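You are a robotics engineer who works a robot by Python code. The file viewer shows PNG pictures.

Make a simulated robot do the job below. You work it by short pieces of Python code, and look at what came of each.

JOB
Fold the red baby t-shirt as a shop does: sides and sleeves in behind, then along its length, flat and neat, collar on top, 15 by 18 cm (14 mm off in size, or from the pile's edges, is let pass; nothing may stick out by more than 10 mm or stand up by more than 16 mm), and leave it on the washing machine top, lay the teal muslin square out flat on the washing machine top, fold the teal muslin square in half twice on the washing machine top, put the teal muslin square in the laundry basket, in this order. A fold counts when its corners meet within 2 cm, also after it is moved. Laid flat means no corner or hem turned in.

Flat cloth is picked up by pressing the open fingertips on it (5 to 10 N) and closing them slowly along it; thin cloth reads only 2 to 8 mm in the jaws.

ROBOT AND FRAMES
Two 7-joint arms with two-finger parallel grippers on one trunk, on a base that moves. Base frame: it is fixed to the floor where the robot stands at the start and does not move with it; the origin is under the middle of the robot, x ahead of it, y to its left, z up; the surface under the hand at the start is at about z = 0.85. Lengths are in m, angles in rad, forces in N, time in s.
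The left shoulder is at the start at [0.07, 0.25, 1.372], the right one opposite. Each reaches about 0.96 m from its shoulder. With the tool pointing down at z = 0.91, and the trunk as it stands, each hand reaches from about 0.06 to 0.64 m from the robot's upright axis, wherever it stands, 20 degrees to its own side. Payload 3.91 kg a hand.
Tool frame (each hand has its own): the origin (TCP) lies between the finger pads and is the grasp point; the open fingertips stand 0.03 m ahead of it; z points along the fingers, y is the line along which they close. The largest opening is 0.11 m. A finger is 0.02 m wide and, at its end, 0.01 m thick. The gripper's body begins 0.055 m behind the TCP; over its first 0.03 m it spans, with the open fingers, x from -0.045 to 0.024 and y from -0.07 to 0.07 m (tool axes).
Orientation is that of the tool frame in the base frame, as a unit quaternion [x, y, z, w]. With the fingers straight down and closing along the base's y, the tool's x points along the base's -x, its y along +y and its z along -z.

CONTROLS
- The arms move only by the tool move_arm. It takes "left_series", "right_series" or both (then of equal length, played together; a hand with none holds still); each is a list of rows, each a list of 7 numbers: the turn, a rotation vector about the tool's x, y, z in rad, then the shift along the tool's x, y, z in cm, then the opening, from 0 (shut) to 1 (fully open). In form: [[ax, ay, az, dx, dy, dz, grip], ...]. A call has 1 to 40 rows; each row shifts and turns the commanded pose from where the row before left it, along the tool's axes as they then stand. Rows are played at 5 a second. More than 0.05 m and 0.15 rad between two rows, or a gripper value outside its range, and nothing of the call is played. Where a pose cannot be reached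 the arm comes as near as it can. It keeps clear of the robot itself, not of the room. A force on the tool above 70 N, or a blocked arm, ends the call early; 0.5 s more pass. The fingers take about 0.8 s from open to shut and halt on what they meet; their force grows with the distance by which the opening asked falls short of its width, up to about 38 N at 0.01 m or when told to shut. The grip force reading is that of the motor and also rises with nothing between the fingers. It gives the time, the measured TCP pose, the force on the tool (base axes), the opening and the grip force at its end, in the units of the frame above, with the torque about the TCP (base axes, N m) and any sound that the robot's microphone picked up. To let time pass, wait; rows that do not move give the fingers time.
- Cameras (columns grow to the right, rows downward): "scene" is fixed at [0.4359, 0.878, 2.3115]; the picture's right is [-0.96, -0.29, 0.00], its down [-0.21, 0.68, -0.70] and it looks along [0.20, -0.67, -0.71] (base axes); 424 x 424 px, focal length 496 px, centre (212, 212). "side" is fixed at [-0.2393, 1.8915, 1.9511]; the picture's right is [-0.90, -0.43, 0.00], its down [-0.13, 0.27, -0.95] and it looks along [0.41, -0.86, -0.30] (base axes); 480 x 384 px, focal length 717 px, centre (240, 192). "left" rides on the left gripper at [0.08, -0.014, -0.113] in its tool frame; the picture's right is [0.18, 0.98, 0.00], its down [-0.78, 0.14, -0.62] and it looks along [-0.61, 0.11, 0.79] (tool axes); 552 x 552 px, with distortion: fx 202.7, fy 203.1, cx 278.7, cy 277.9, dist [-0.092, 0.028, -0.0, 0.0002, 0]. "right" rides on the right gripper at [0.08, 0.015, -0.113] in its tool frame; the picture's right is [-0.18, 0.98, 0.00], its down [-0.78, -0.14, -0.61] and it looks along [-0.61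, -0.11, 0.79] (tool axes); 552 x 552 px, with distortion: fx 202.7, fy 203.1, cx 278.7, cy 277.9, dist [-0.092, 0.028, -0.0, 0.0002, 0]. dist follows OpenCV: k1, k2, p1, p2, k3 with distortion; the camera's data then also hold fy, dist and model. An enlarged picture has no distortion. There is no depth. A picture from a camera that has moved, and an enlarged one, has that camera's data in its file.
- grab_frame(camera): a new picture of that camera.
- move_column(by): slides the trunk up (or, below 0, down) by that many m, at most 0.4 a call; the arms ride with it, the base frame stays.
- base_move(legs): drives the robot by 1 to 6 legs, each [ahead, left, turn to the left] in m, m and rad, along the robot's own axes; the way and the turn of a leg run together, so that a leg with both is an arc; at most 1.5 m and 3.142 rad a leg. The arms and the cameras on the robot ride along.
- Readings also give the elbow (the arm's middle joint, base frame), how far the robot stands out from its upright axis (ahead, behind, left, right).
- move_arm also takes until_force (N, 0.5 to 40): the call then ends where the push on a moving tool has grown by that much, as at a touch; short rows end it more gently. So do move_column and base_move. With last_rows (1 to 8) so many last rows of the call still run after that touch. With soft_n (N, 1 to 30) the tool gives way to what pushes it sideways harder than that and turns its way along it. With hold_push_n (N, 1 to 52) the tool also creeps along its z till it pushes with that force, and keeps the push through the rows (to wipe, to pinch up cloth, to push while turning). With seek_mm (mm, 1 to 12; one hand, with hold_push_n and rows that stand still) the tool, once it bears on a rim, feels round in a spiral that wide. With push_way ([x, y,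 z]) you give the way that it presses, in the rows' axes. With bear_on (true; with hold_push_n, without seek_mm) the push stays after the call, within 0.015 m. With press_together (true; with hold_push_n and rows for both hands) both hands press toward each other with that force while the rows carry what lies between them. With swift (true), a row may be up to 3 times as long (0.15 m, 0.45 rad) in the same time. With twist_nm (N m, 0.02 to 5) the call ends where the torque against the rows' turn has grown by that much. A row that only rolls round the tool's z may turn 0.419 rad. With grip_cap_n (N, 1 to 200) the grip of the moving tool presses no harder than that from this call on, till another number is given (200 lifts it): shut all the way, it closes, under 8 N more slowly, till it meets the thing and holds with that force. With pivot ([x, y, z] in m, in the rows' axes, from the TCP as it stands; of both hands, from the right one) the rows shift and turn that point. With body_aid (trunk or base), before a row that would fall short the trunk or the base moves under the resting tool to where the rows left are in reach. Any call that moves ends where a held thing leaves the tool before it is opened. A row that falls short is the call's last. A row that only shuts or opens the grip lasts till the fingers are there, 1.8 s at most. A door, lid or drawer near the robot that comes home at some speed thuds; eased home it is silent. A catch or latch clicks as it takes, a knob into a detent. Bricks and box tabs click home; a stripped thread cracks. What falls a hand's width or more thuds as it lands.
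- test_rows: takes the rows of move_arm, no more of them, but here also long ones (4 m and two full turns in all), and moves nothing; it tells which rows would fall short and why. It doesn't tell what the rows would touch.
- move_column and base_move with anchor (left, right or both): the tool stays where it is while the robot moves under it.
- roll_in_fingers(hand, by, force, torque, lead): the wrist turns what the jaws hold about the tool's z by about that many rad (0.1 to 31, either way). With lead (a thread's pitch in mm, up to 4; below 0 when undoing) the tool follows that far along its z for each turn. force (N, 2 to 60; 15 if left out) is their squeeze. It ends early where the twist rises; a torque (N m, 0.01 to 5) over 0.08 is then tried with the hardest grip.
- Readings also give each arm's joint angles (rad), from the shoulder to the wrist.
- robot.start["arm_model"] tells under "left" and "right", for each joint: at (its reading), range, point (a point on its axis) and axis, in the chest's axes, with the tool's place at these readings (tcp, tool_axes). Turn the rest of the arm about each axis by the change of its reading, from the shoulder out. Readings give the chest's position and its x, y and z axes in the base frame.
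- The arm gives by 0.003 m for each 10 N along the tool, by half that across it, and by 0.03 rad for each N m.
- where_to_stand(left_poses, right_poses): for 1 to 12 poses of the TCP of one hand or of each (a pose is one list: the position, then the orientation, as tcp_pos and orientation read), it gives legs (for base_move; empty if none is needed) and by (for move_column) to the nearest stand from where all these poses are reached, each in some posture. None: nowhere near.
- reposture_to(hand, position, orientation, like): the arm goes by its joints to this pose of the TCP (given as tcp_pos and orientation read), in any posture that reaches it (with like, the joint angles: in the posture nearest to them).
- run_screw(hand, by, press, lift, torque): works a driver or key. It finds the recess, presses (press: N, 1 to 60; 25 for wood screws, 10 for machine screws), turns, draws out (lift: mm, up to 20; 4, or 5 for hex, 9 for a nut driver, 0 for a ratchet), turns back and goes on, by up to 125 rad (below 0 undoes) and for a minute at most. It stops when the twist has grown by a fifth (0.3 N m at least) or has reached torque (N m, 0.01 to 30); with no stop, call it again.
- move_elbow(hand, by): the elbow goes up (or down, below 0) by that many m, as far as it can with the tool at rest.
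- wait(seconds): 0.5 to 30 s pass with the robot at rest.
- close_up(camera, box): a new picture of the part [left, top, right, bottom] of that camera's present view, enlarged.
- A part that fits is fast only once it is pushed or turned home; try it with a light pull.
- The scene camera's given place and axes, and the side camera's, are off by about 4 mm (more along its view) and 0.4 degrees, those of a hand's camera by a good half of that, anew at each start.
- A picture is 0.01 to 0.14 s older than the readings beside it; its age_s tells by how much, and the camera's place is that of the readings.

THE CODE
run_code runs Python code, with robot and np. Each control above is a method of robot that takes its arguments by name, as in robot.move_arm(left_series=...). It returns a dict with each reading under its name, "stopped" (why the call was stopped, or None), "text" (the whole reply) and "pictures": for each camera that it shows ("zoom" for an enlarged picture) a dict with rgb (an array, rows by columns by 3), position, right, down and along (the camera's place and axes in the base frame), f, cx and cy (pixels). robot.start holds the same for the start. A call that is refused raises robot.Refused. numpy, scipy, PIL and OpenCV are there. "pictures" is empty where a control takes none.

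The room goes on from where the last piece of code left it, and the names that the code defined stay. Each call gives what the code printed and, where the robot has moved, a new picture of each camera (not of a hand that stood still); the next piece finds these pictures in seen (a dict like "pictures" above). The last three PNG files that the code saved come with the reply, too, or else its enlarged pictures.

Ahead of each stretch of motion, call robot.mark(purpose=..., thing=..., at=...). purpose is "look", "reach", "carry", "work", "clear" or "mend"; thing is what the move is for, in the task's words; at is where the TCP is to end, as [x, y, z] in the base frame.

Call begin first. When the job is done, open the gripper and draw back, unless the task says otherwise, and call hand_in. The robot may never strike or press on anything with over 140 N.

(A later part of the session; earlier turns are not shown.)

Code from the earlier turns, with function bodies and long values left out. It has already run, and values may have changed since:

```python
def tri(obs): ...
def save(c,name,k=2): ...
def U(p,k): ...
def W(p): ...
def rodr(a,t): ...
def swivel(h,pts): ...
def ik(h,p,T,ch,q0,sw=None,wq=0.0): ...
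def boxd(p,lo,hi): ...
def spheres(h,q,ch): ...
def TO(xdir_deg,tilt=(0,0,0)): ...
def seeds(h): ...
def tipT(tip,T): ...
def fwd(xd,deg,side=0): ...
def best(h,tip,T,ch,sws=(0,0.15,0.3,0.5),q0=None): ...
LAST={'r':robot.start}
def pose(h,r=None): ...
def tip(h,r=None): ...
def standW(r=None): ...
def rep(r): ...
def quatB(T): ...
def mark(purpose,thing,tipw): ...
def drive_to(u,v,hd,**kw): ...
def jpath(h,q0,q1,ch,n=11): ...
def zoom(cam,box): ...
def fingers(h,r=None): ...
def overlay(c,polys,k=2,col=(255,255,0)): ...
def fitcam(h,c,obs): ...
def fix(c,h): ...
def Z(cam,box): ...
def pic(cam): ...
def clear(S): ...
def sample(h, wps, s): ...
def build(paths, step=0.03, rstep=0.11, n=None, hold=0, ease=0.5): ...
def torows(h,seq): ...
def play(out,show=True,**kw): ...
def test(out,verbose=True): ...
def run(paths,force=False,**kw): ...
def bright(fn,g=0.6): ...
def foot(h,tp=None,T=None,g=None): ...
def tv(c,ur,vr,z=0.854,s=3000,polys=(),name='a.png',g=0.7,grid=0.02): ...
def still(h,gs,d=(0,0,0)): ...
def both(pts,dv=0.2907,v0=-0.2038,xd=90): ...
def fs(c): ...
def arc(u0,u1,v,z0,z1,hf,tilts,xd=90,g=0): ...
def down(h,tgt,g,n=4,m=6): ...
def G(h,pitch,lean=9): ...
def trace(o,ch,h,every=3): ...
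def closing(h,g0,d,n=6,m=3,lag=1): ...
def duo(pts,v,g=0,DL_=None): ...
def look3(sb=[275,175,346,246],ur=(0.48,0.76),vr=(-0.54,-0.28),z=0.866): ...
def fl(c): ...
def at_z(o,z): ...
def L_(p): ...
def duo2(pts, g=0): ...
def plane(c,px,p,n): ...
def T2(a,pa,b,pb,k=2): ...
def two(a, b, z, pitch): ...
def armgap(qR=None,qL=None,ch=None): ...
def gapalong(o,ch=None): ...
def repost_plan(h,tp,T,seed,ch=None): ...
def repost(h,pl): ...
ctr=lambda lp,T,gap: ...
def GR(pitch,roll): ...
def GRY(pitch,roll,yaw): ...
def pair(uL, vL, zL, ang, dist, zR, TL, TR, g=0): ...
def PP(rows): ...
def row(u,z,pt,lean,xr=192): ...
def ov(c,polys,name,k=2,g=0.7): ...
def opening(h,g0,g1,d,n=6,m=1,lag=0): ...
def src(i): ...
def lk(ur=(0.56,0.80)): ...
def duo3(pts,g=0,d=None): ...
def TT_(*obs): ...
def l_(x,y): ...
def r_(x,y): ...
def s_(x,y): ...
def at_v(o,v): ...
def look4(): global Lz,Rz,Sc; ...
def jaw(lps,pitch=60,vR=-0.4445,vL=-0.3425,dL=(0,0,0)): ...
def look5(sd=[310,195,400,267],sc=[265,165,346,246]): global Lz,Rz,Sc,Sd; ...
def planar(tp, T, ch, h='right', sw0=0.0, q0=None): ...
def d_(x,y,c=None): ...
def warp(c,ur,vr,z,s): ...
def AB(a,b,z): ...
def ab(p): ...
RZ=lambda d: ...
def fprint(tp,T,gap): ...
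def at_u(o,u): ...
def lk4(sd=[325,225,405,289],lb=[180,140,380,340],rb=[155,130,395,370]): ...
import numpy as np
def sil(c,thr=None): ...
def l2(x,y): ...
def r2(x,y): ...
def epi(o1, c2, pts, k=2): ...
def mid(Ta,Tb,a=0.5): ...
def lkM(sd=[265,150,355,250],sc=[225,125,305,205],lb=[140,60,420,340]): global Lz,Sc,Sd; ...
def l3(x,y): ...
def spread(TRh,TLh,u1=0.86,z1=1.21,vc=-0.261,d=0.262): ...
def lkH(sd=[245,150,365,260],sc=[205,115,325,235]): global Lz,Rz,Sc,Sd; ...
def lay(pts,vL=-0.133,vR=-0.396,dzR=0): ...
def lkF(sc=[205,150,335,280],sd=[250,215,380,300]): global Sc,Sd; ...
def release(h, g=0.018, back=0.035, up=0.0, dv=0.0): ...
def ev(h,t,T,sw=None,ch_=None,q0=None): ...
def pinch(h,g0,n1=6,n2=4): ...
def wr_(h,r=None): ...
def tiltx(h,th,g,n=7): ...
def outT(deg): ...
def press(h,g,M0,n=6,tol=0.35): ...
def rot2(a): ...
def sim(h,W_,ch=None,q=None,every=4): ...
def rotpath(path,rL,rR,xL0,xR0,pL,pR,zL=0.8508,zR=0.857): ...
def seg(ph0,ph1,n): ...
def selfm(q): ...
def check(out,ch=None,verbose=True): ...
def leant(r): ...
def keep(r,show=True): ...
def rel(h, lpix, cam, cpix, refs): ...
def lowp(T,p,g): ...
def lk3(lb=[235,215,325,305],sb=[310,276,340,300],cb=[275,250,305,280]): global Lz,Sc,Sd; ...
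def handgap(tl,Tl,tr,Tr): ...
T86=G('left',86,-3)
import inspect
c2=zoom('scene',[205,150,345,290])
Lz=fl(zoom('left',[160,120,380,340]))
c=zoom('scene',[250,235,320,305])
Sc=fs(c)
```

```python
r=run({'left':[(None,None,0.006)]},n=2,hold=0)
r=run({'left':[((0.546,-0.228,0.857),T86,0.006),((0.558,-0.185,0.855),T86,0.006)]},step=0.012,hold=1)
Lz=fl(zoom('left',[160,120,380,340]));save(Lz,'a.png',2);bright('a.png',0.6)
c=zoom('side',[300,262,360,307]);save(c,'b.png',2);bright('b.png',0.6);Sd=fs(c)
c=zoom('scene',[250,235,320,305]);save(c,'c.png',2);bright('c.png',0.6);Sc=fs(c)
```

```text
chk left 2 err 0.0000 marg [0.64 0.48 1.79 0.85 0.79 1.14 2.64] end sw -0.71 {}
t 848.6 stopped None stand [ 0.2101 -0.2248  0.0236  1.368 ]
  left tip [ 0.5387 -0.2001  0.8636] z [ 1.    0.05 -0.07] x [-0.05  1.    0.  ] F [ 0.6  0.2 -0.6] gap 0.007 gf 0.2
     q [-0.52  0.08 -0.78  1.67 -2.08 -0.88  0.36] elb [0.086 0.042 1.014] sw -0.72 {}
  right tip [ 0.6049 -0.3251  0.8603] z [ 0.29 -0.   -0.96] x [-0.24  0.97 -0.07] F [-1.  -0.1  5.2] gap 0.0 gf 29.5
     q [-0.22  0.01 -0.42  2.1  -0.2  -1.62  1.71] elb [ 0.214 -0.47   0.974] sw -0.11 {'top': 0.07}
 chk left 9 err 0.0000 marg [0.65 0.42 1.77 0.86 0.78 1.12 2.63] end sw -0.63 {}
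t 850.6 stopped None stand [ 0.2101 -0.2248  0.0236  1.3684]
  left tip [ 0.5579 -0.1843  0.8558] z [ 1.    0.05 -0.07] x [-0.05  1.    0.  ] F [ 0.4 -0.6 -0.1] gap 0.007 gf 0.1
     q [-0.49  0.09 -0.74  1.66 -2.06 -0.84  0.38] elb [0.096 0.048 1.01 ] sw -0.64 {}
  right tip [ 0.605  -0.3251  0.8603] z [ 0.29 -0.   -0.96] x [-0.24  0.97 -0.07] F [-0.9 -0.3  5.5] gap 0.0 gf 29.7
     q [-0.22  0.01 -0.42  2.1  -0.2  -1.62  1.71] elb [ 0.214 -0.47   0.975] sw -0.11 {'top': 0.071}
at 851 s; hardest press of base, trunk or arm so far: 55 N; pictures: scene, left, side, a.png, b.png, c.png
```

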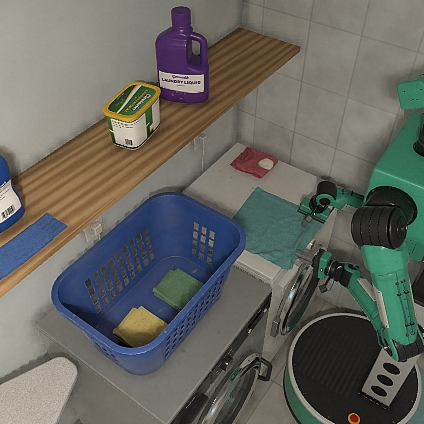

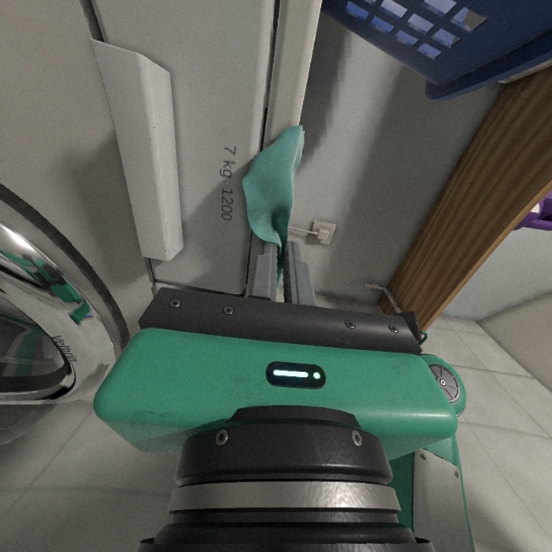

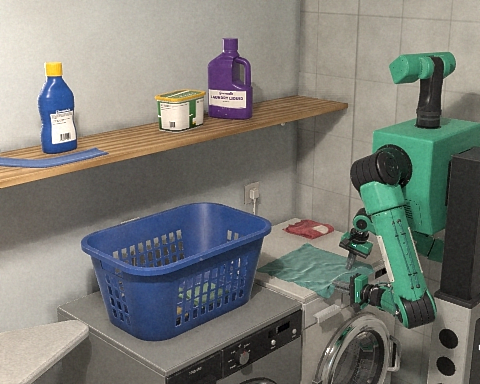

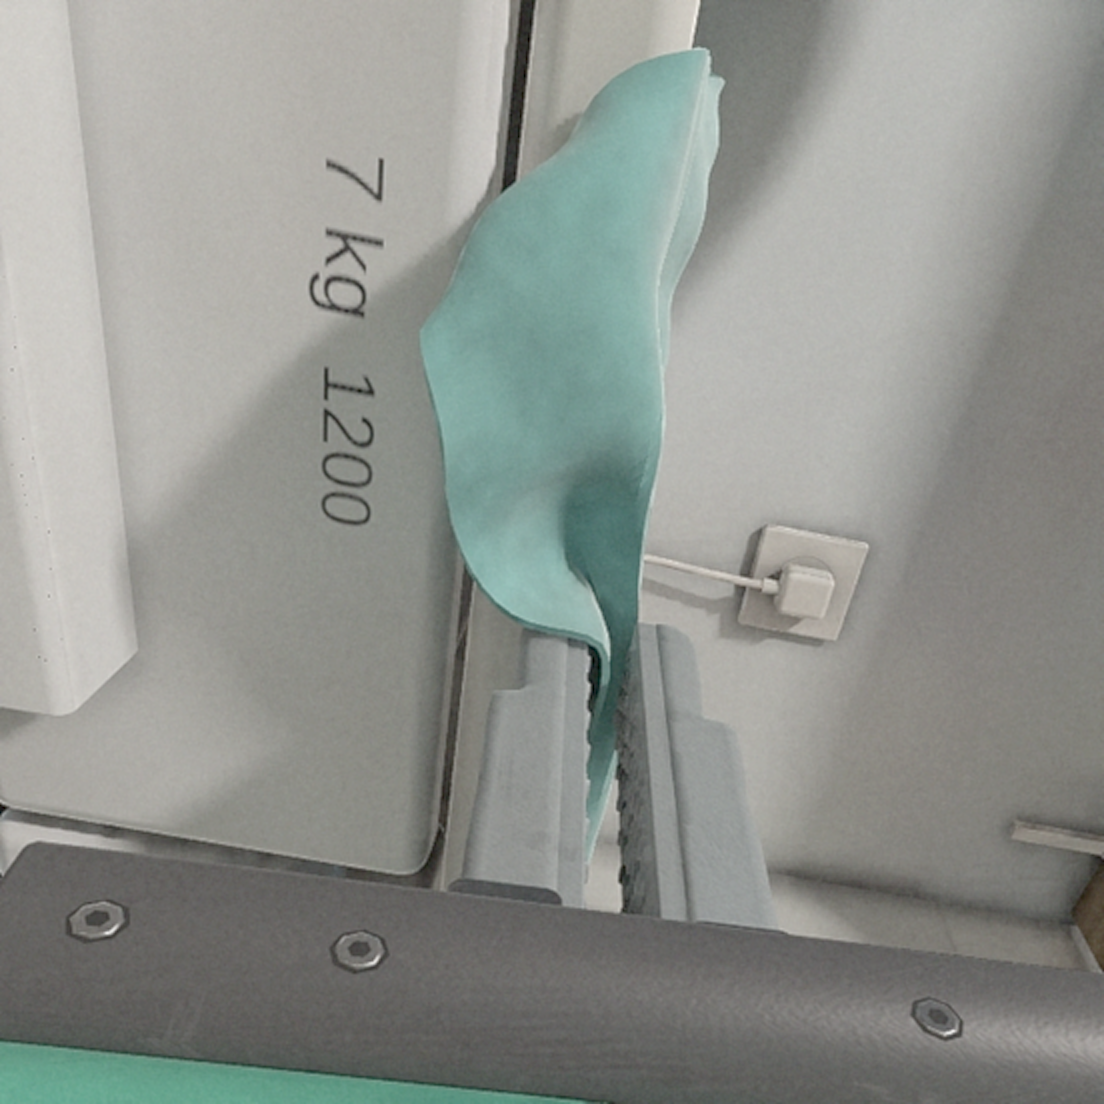

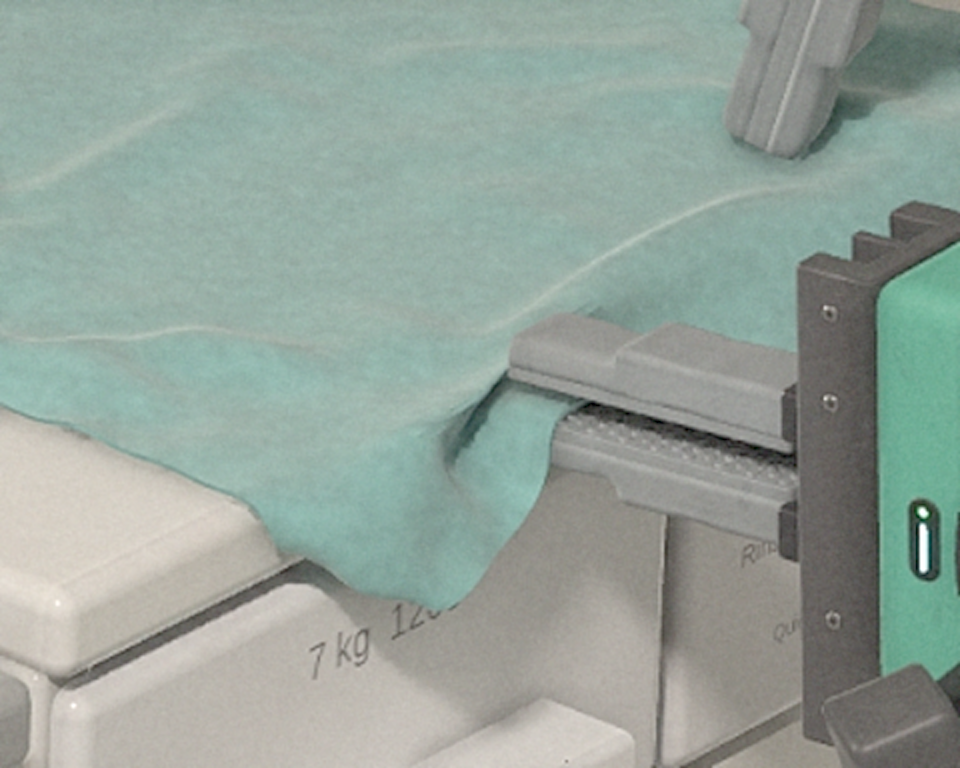

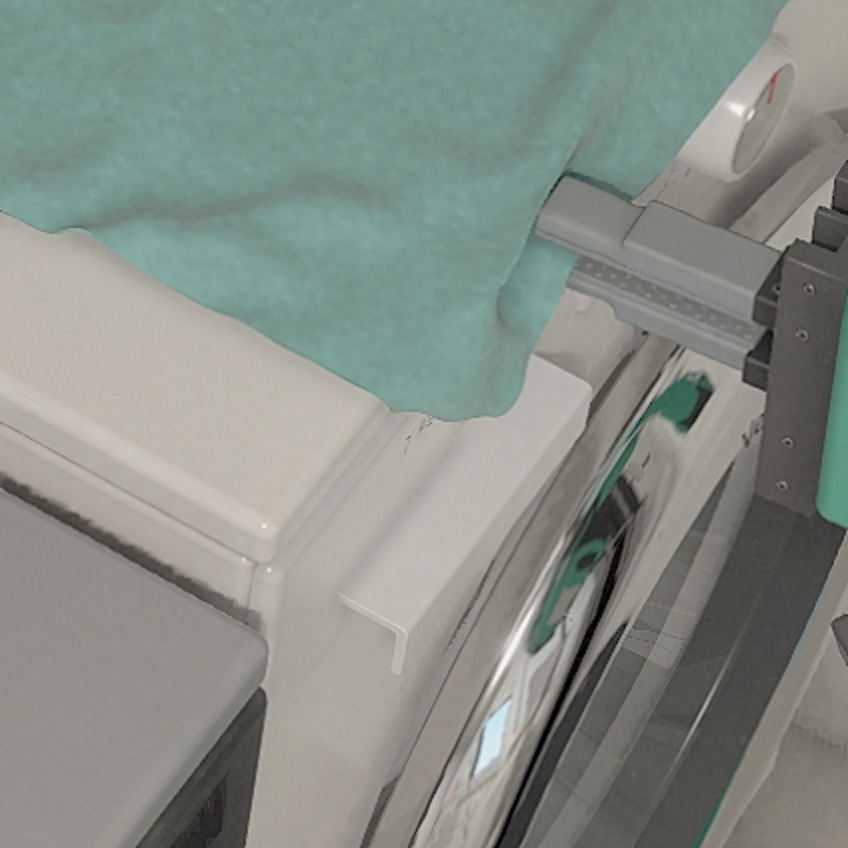

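```python
r=run({'left':[(None,None,0.0023)]},n=2,hold=0)
print(LAST['r']['left_finger_gap'],LAST['r']['left_grip_force'])
r=run({'left':[((0.5615,-0.163,0.855),T86,0.0023)]},step=0.008,hold=1)
Lz=fl(zoom('left',[190,140,330,280]));save(Lz,'a.png',2);bright('a.png',0.6)
c=zoom('side',[305,272,345,304]);save(c,'b.png',2);bright('b.png',0.6);Sd=fs(c)
c=zoom('scene',[270,245,310,285]);save(c,'c.png',2);bright('c.png',0.6);Sc=fs(c)
```

```text
chk left 2 err 0.0000 marg [0.66 0.49 1.83 0.86 0.81 1.17 2.62] end sw -0.64 {}
t 853.0 stopped None stand [ 0.2101 -0.2248  0.0236  1.3684]
  left tip [ 0.558  -0.1846  0.8556] z [ 1.    0.05 -0.07] x [-0.05  1.    0.  ] F [-0.1 -0.3 -0.6] gap 0.0023 gf 1.5
     q [-0.49  0.09 -0.74  1.66 -2.06 -0.84  0.38] elb [0.096 0.048 1.01 ] sw -0.65 {}
  right tip [ 0.6049 -0.3251  0.8603] z [ 0.29 -0.   -0.96] x [-0.24  0.97 -0.07] F [-0.8 -0.1  5.5] gap 0.0 gf 28.7
     q [-0.22  0.01 -0.42  2.1  -0.2  -1.62  1.71] elb [ 0.214 -0.47   0.975] sw -0.11 {'top': 0.071}
0.0023 1.5
 chk left 5 err 0.0000 marg [0.66 0.5  1.84 0.83 0.81 1.17 2.61] end sw -0.60 {}
t 854.2 stopped None stand [ 0.2101 -0.2248  0.0236  1.3684]
  left tip [ 0.5615 -0.1643  0.8552] z [ 1.    0.05 -0.07] x [-0.05  1.   -0.  ] F [ 1.1 -3.2 -0.2] gap 0.0023 gf 2.0
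     q [-0.49  0.13 -0.72  1.69 -2.04 -0.83  0.4 ] elb [0.095 0.064 1.011] sw -0.60 {'top': 0.079}
  right tip [ 0.6049 -0.3242  0.8604] z [ 0.29  0.   -0.96] x [-0.24  0.97 -0.07] F [-0.4  2.3  5.2] gap 0.0 gf 29.6
     q [-0.22  0.01 -0.42  2.1  -0.2  -1.62  1.71] elb [ 0.213 -0.469  0.975] sw -0.11 {'top': 0.071}
at 854 s; hardest press of base, trunk or arm so far: 55 N; pictures: scene, left, side, a.png, b.png, c.png
```

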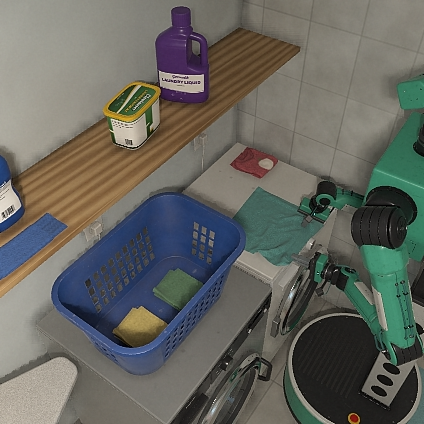

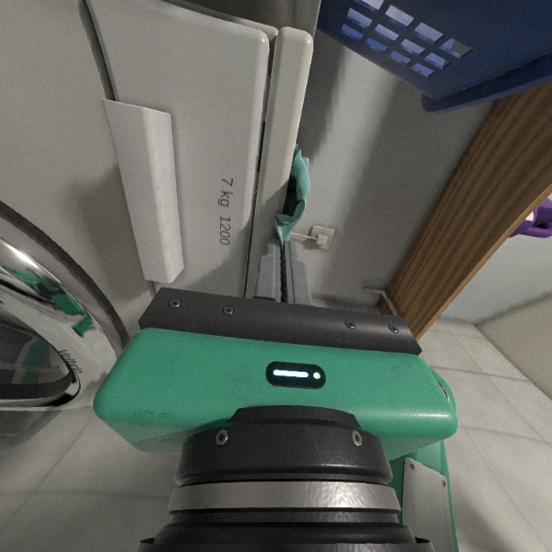

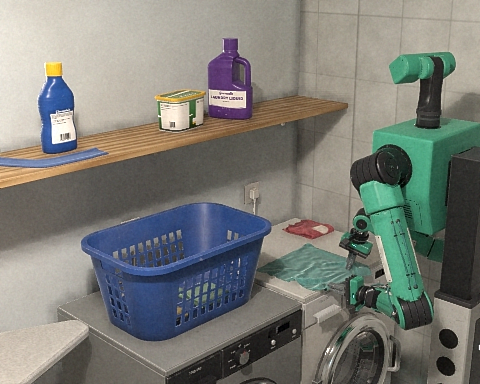

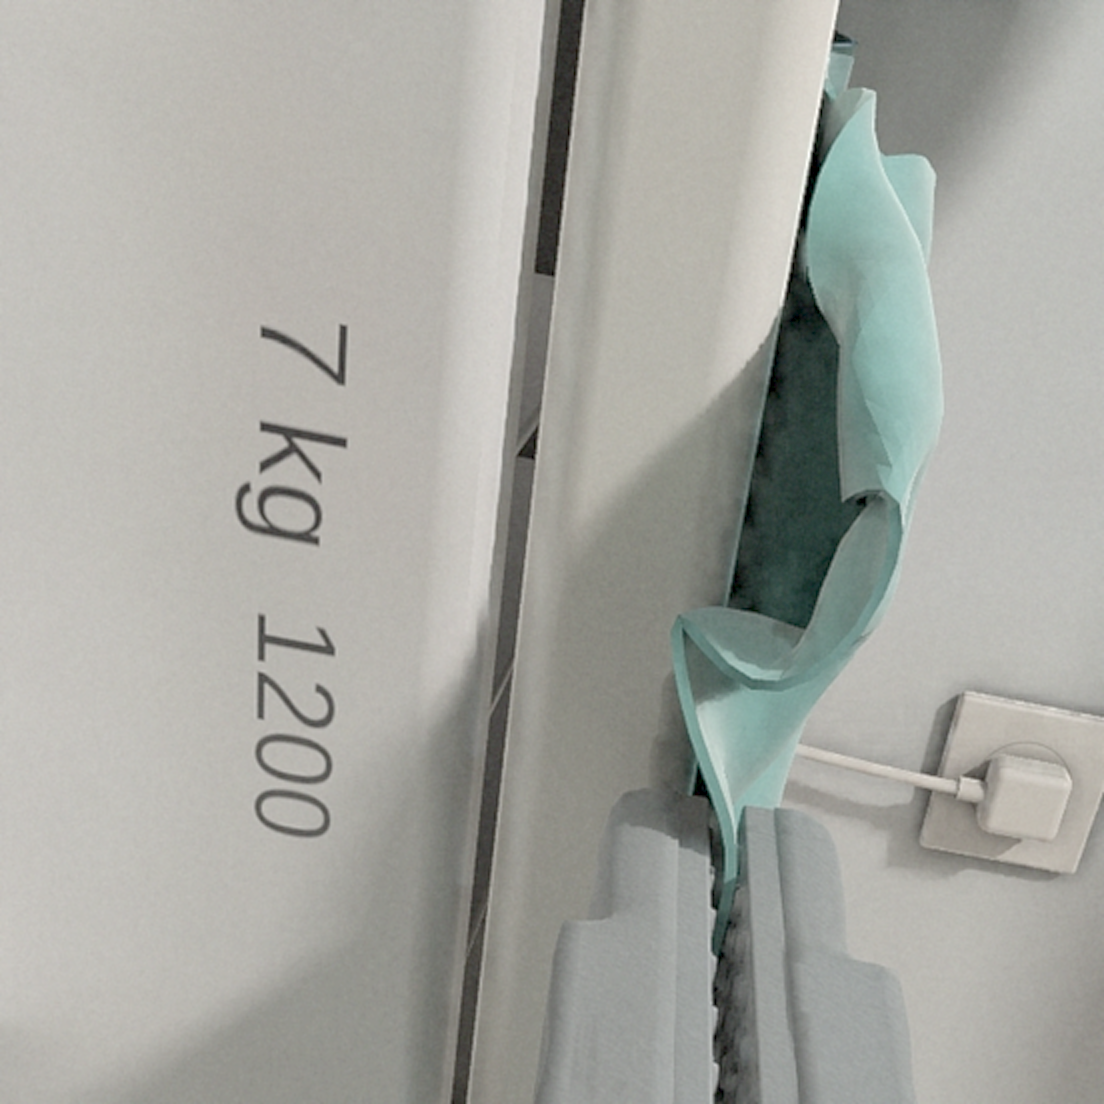

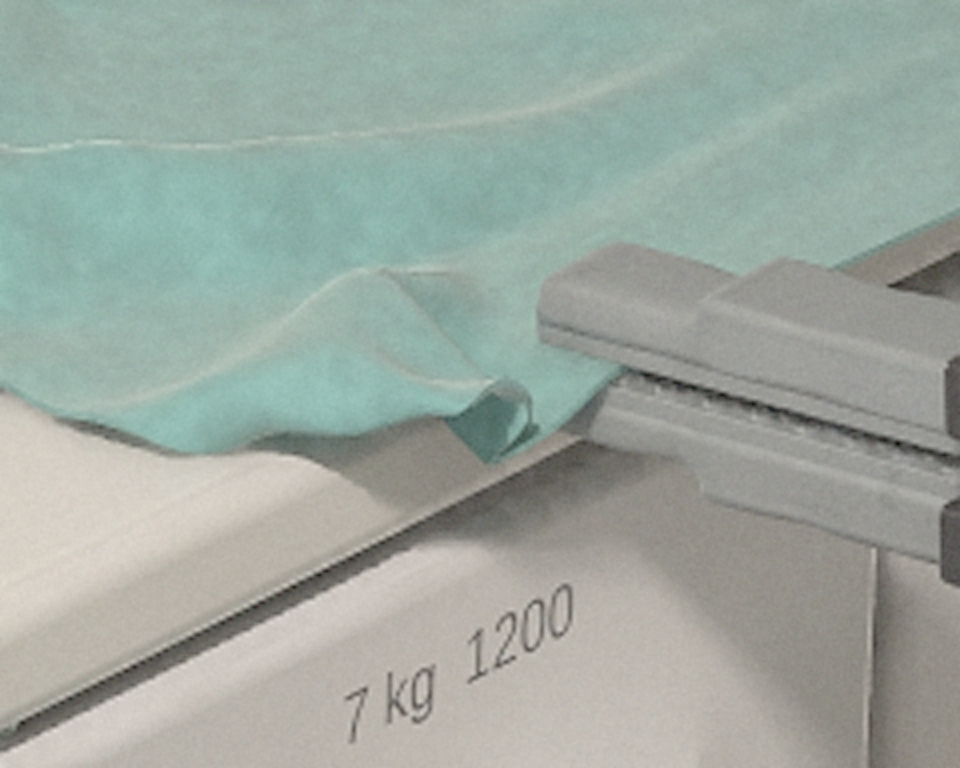

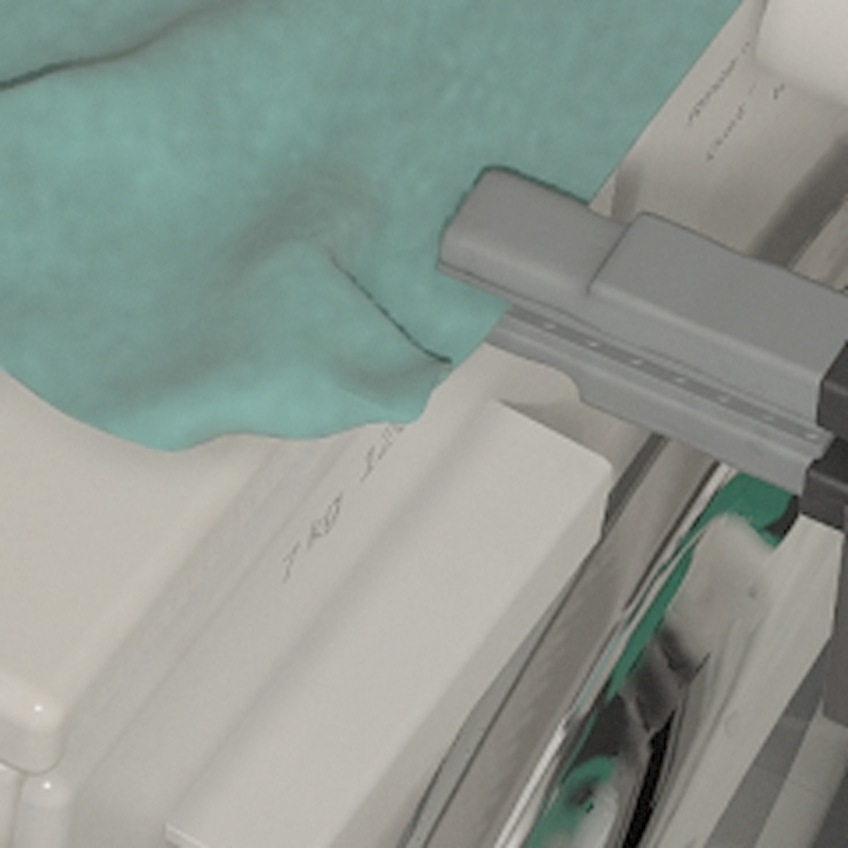

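```python
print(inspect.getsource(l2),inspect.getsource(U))
refs=[]
for nm,lp,sp,cp in [('P1',(680,620),(490,463),None),('P2',(902,520),(497,383),(450,362)),('P3',(843,498),(460,415),(420,420)),('P4',(838,345),(330,437),(300,438)),('P5',(806,255),(195,455),(175,450))]:
    P,e=tri([l2(*lp),d_(*sp)]);print(nm,'side',L_(W(P)).round(4),np.round(np.array(e)*1000,1))
    if cp: P,e=tri([l2(*lp),s_(*cp)]);print(nm,'scene',L_(W(P)).round(4),np.round(np.array(e)*1000,1))
Lz2=fl(zoom('left',[240,160,332,252]));save(Lz2,'a.png',2);bright('a.png',0.55)
c2=zoom('scene',[205,150,345,290]);tv(fs(c2),(0.50,0.95),(-0.50,-0.04),z=0.857,s=2000,name='c.png')
```

```text
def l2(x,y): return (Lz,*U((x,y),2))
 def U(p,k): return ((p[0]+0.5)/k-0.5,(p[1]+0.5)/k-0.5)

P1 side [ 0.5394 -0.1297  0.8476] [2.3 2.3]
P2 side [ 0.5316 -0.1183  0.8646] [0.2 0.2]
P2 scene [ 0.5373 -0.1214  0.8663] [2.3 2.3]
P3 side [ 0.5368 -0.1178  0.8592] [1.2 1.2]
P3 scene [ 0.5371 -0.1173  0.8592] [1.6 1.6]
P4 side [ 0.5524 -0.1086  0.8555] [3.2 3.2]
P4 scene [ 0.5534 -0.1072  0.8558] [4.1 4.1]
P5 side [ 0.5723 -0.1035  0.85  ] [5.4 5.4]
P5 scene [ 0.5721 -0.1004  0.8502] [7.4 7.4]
at 854 s; hardest press of base, trunk or arm so far: 55 N; pictures: a.png, c.png
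```

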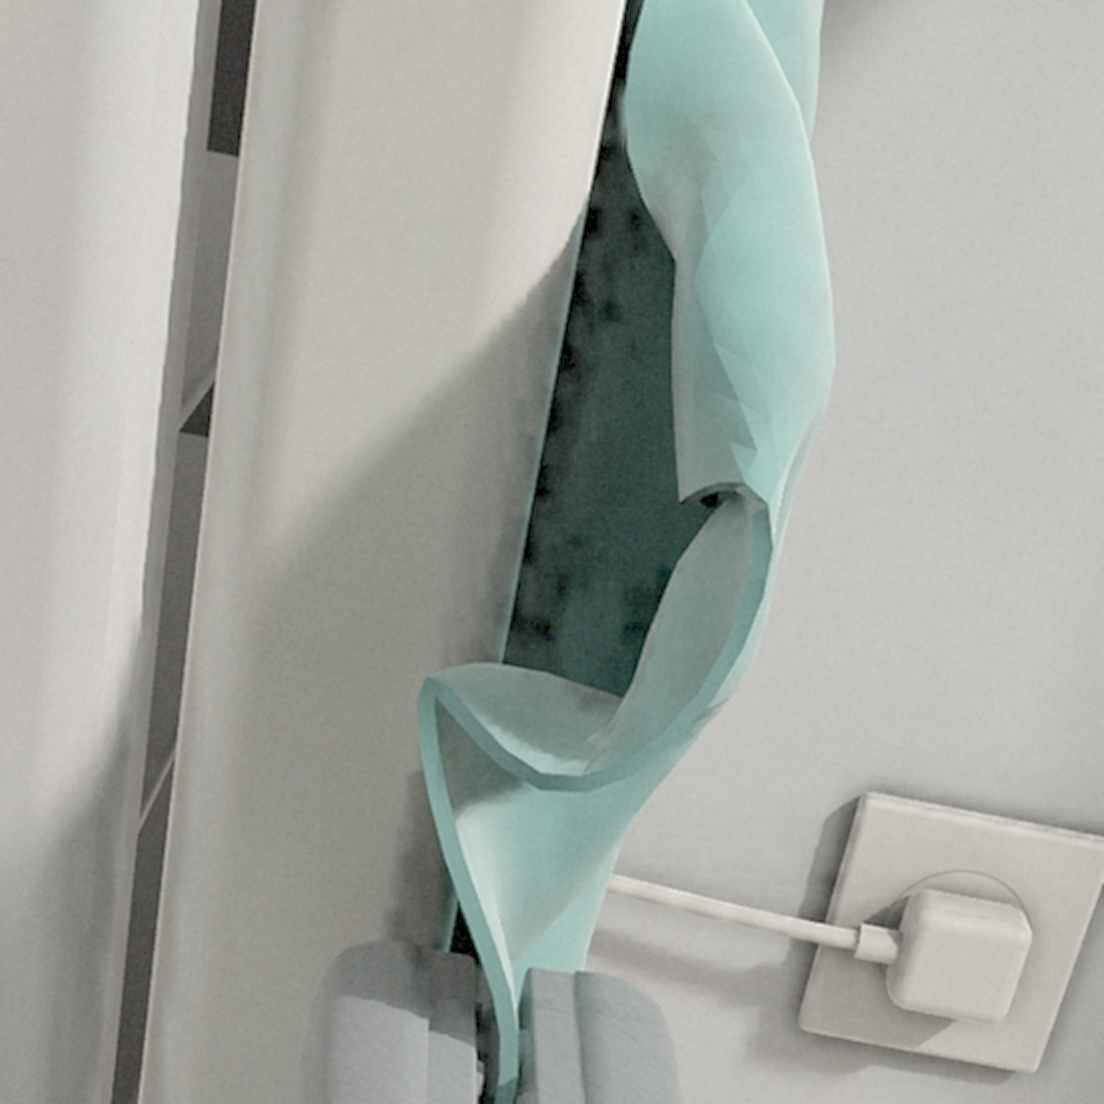

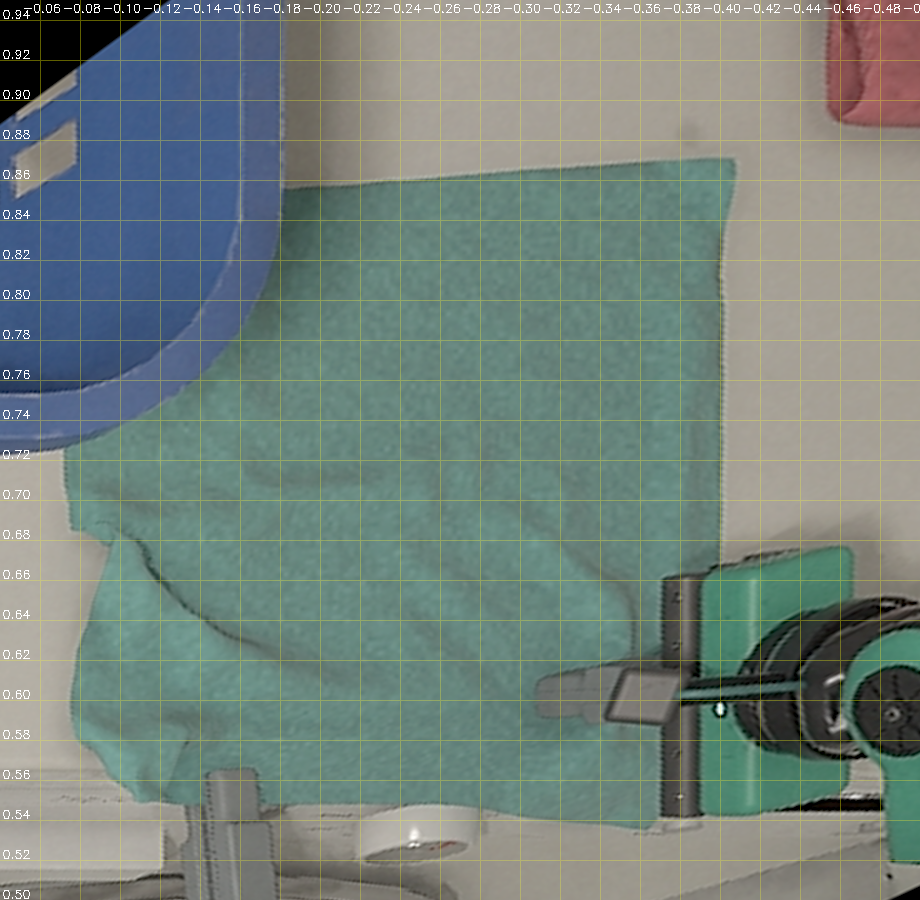

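```python
r=run({'left':[(None,None,0.0034)]},n=2,hold=1)
print(LAST['r']['left_finger_gap'],LAST['r']['left_grip_force'])
Lz=fl(zoom('left',[190,140,330,280]));save(Lz,'a.png',2);bright('a.png',0.6)
c=zoom('side',[305,272,345,304]);save(c,'b.png',2);bright('b.png',0.6);Sd=fs(c)
c=zoom('scene',[270,245,310,285]);save(c,'c.png',2);bright('c.png',0.6);Sc=fs(c)
```

```text
chk left 3 err 0.0000 marg [0.66 0.53 1.85 0.83 0.83 1.18 2.61] end sw -0.59 {}
t 854.9 stopped None stand [ 0.2101 -0.2248  0.0236  1.3684]
  left tip [ 0.5613 -0.1632  0.8549] z [ 1.    0.06 -0.07] x [-0.06  1.    0.01] F [ 0.6 -0.8  0.1] gap 0.0026 gf 0.5
     q [-0.5   0.12 -0.71  1.69 -2.03 -0.83  0.38] elb [0.093 0.061 1.011] sw -0.61 {'top': 0.078}
  right tip [ 0.605  -0.3244  0.8603] z [ 0.29  0.   -0.96] x [-0.24  0.97 -0.07] F [-0.4  0.8  5.4] gap 0.0 gf 29.5
     q [-0.22  0.01 -0.42  2.1  -0.2  -1.62  1.71] elb [ 0.213 -0.469  0.975] sw -0.11 {'top': 0.07}
0.0026 0.5
at 855 s; hardest press of base, trunk or arm so far: 55 N; pictures: scene, side, a.png, b.png, c.png
```

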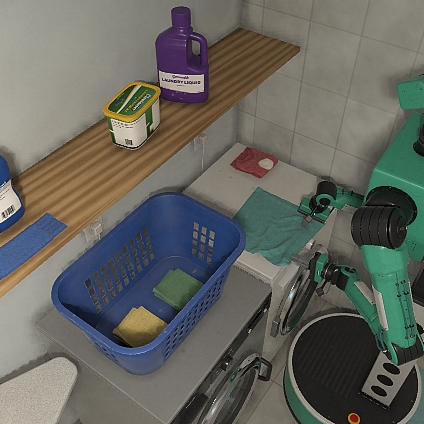

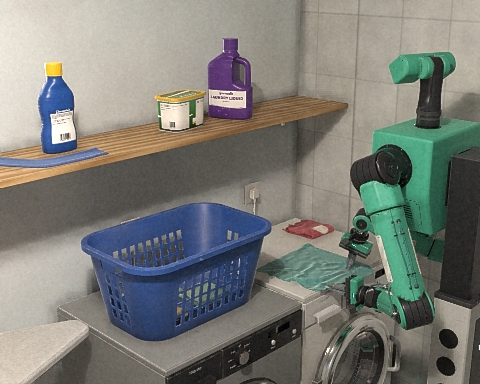

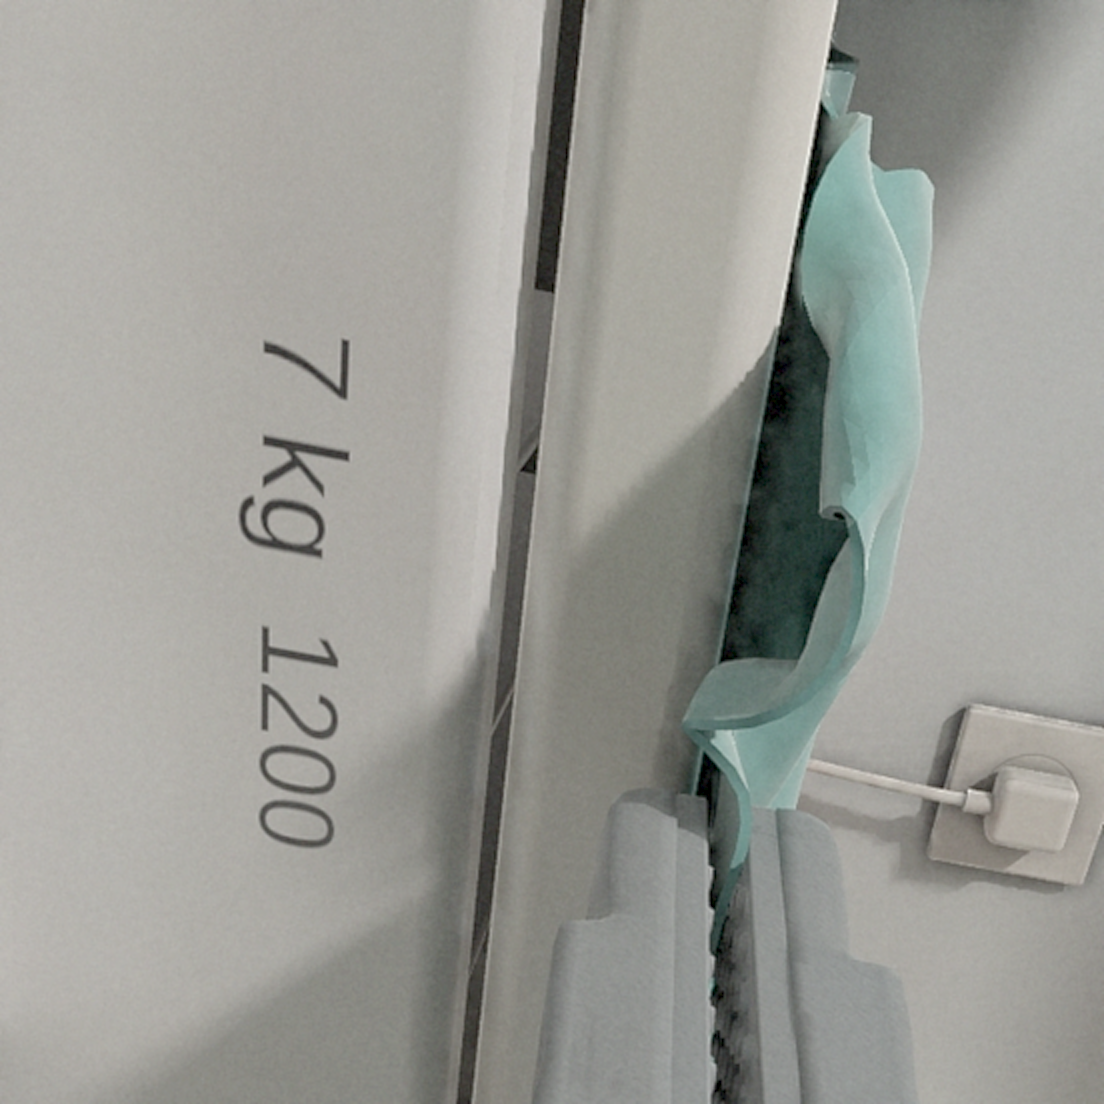

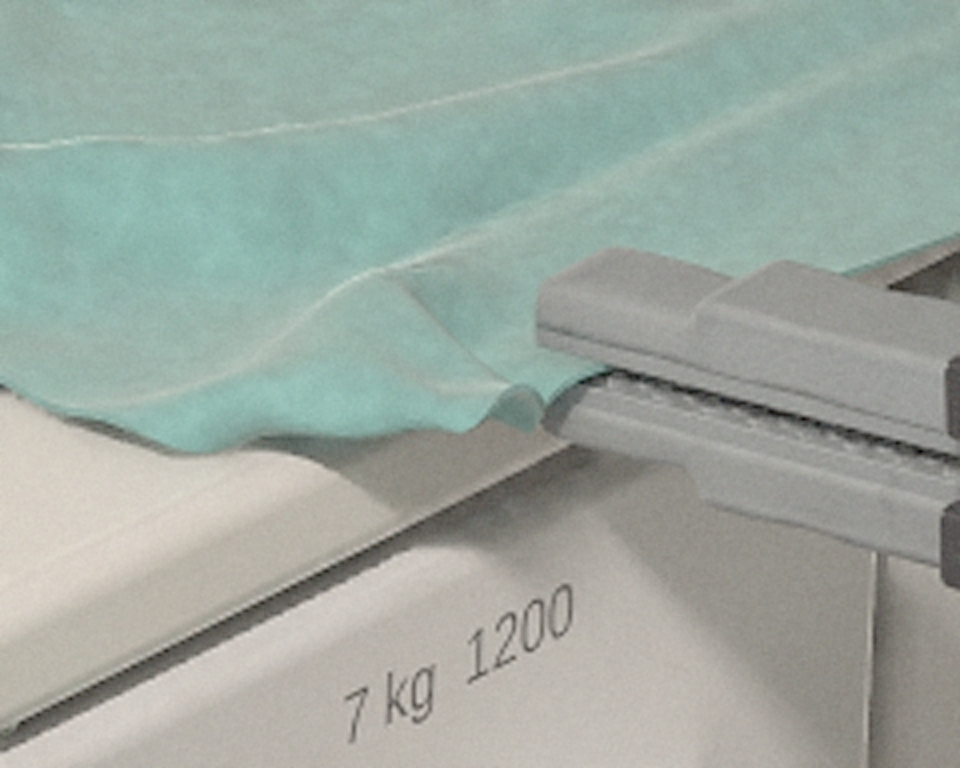

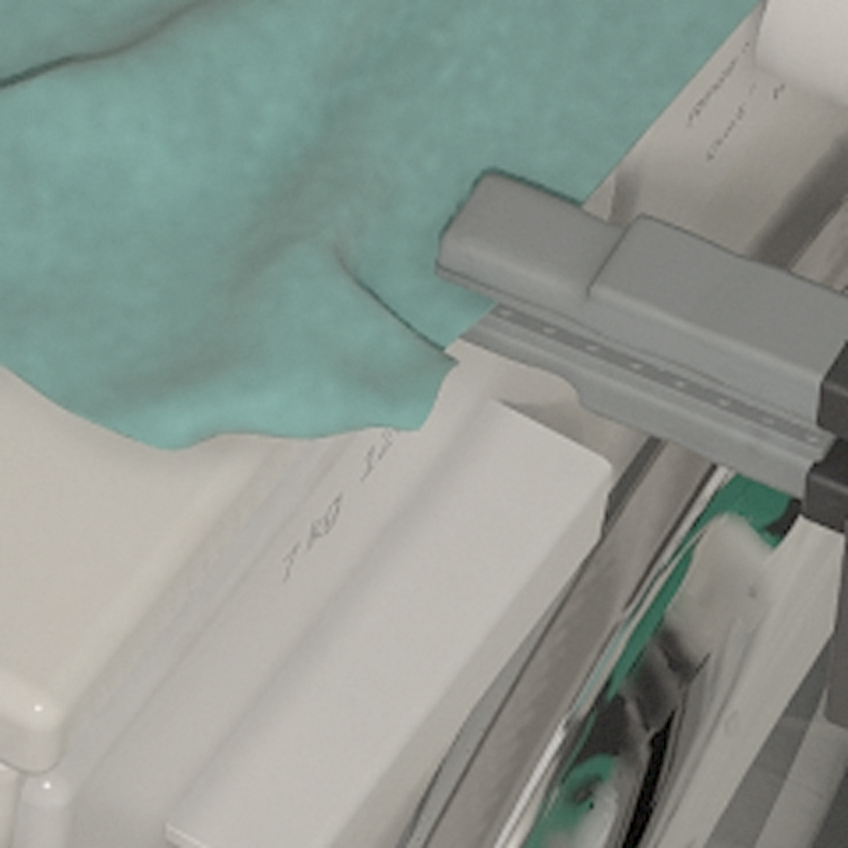

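```python
r=run({'left':[((0.563,-0.145,0.8545),T86,0.0034)]},step=0.006,hold=1)
def lkc():
    global Lz,Sd,Sc
    Lz=fl(zoom('left',[205,150,335,280]));save(Lz,'a.png',2);bright('a.png',0.6)
    c=zoom('side',[303,272,343,304]);save(c,'b.png',2);bright('b.png',0.6);Sd=fs(c)
    c=zoom('scene',[266,245,306,285]);save(c,'c.png',2);bright('c.png',0.6);Sc=fs(c)
lkc()
```

```text
chk left 5 err 0.0000 marg [0.66 0.53 1.86 0.81 0.83 1.19 2.6 ] end sw -0.56 {}
t 856.5 stopped None stand [ 0.2101 -0.2248  0.0236  1.3684]
  left tip [ 0.5634 -0.1452  0.8543] z [ 1.    0.05 -0.07] x [-0.05  1.   -0.  ] F [ 0.3 -0.9 -0.6] gap 0.0026 gf 0.1
     q [-0.5   0.17 -0.7   1.71 -2.02 -0.82  0.41] elb [0.095 0.078 1.013] sw -0.55 {'top': 0.076}
  right tip [ 0.605  -0.3244  0.8603] z [ 0.29  0.   -0.96] x [-0.24  0.97 -0.07] F [-0.4  0.4  5.4] gap 0.0 gf 29.4
     q [-0.22  0.01 -0.42  2.1  -0.2  -1.62  1.71] elb [ 0.213 -0.469  0.975] sw -0.11 {'top': 0.07}
at 857 s; hardest press of base, trunk or arm so far: 55 N; pictures: scene, left, side, a.png, b.png, c.png
```

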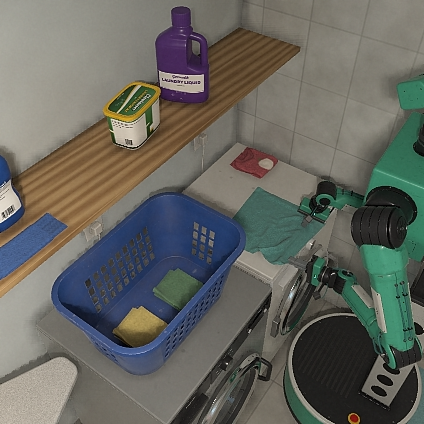

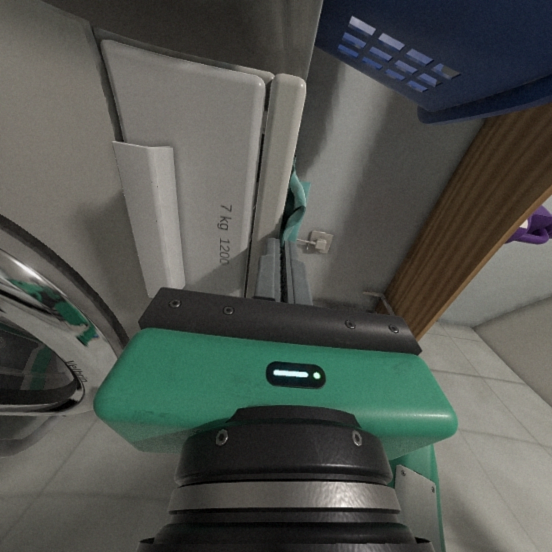

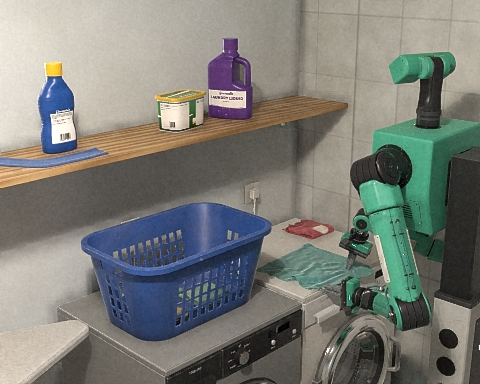

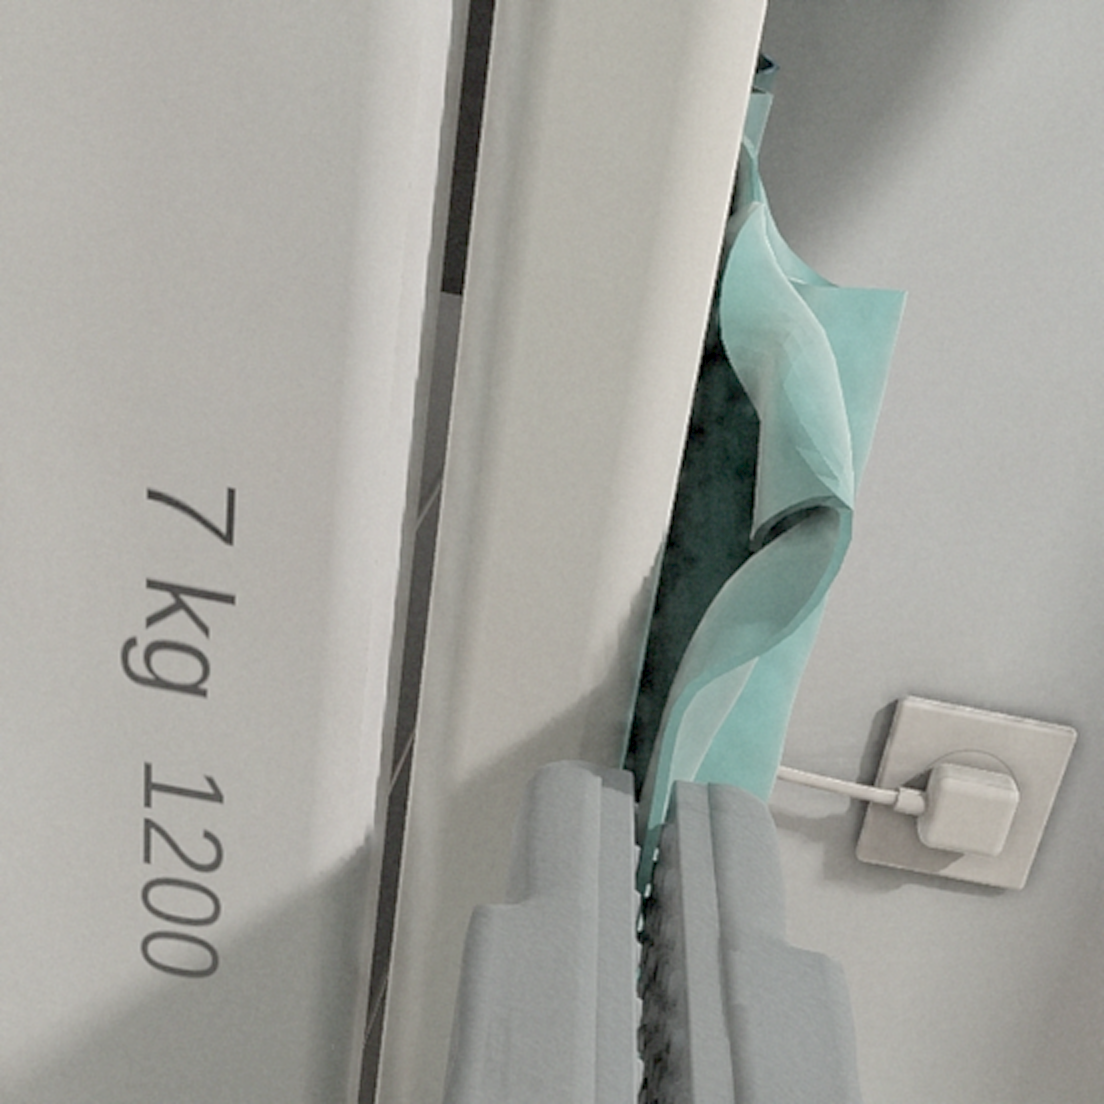

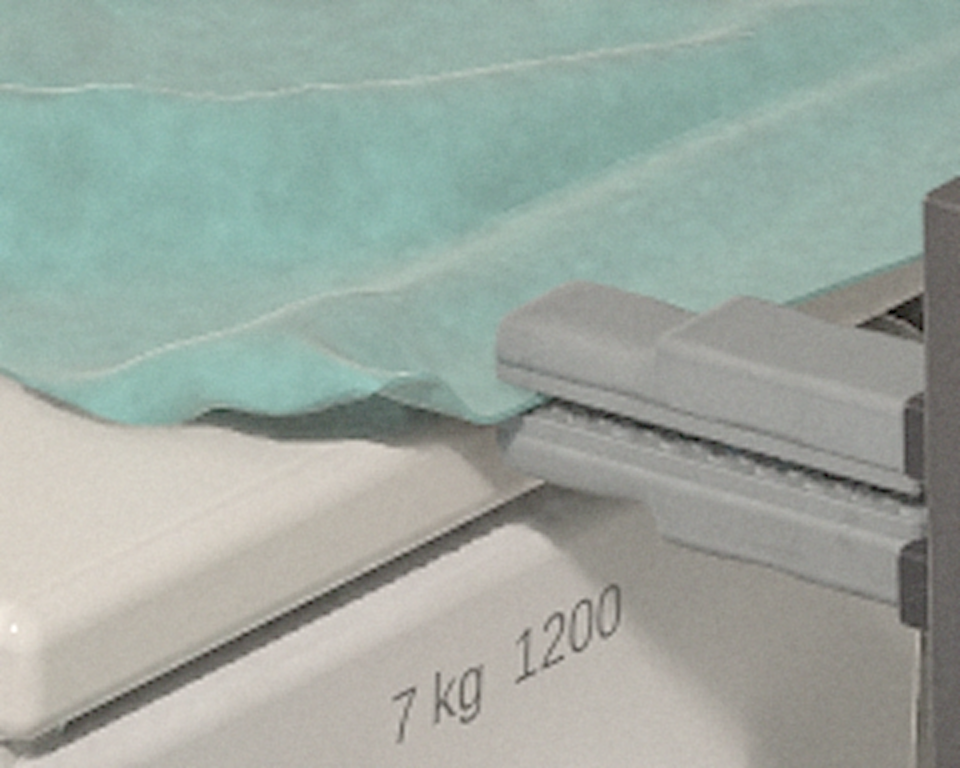

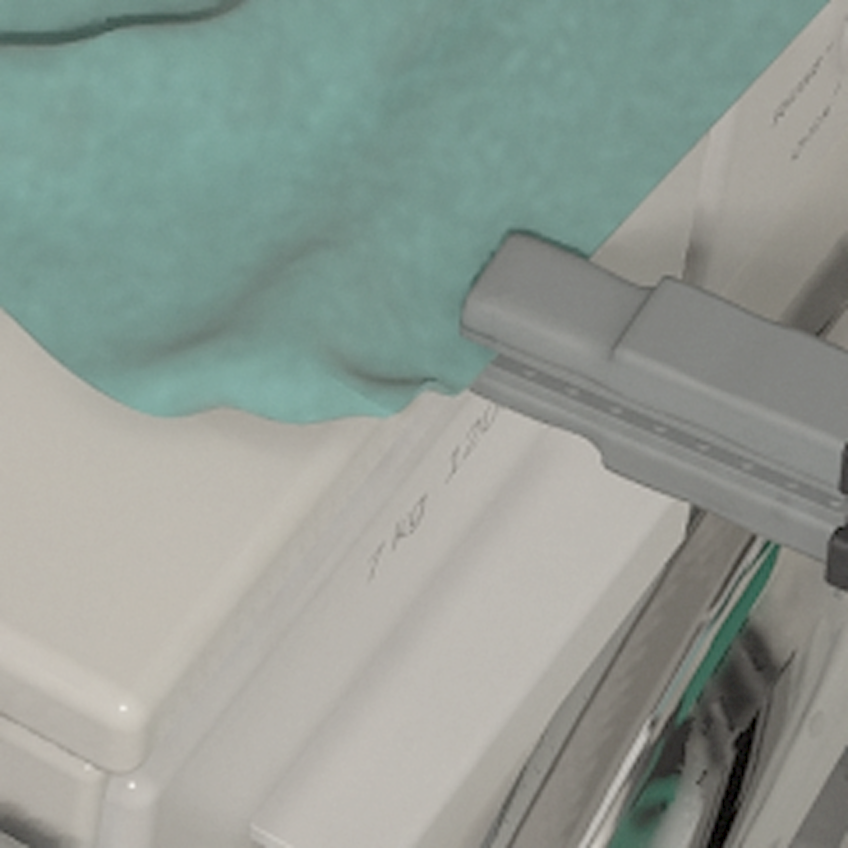

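```python
TY=rodr([0,0,1],np.radians(10))@T86
print(handgap(np.array((0.562,-0.13,0.856)),TY,tip('right'),pose('right')[1]))
r=run({'left':[((0.5625,-0.130,0.857),TY,0.0034)]},step=0.005,rstep=0.06,hold=1)
lkc()
```

```text
0.07583971804751624
 chk left 5 err 0.0000 marg [0.64 0.47 1.88 0.81 0.85 1.08 2.6 ] end sw -0.66 {}
t 858.5 stopped None stand [ 0.2101 -0.2248  0.0236  1.3684]
  left tip [ 0.5621 -0.1301  0.8567] z [ 0.97  0.23 -0.07] x [-0.23  0.97  0.  ] F [ 0.5 -1.  -0.4] gap 0.0026 gf 0.3
     q [-0.52  0.07 -0.66  1.68 -2.01 -0.93  0.37] elb [0.087 0.04  1.014] sw -0.67 {'top': 0.073}
  right tip [ 0.6049 -0.3245  0.8604] z [ 0.29  0.   -0.96] x [-0.24  0.97 -0.07] F [-0.4  0.6  5.2] gap 0.0 gf 29.8
     q [-0.22  0.01 -0.42  2.1  -0.2  -1.62  1.71] elb [ 0.213 -0.469  0.975] sw -0.11 {'top': 0.071}
at 859 s; hardest press of base, trunk or arm so far: 55 N; pictures: scene, left, side, a.png, b.png, c.png
```

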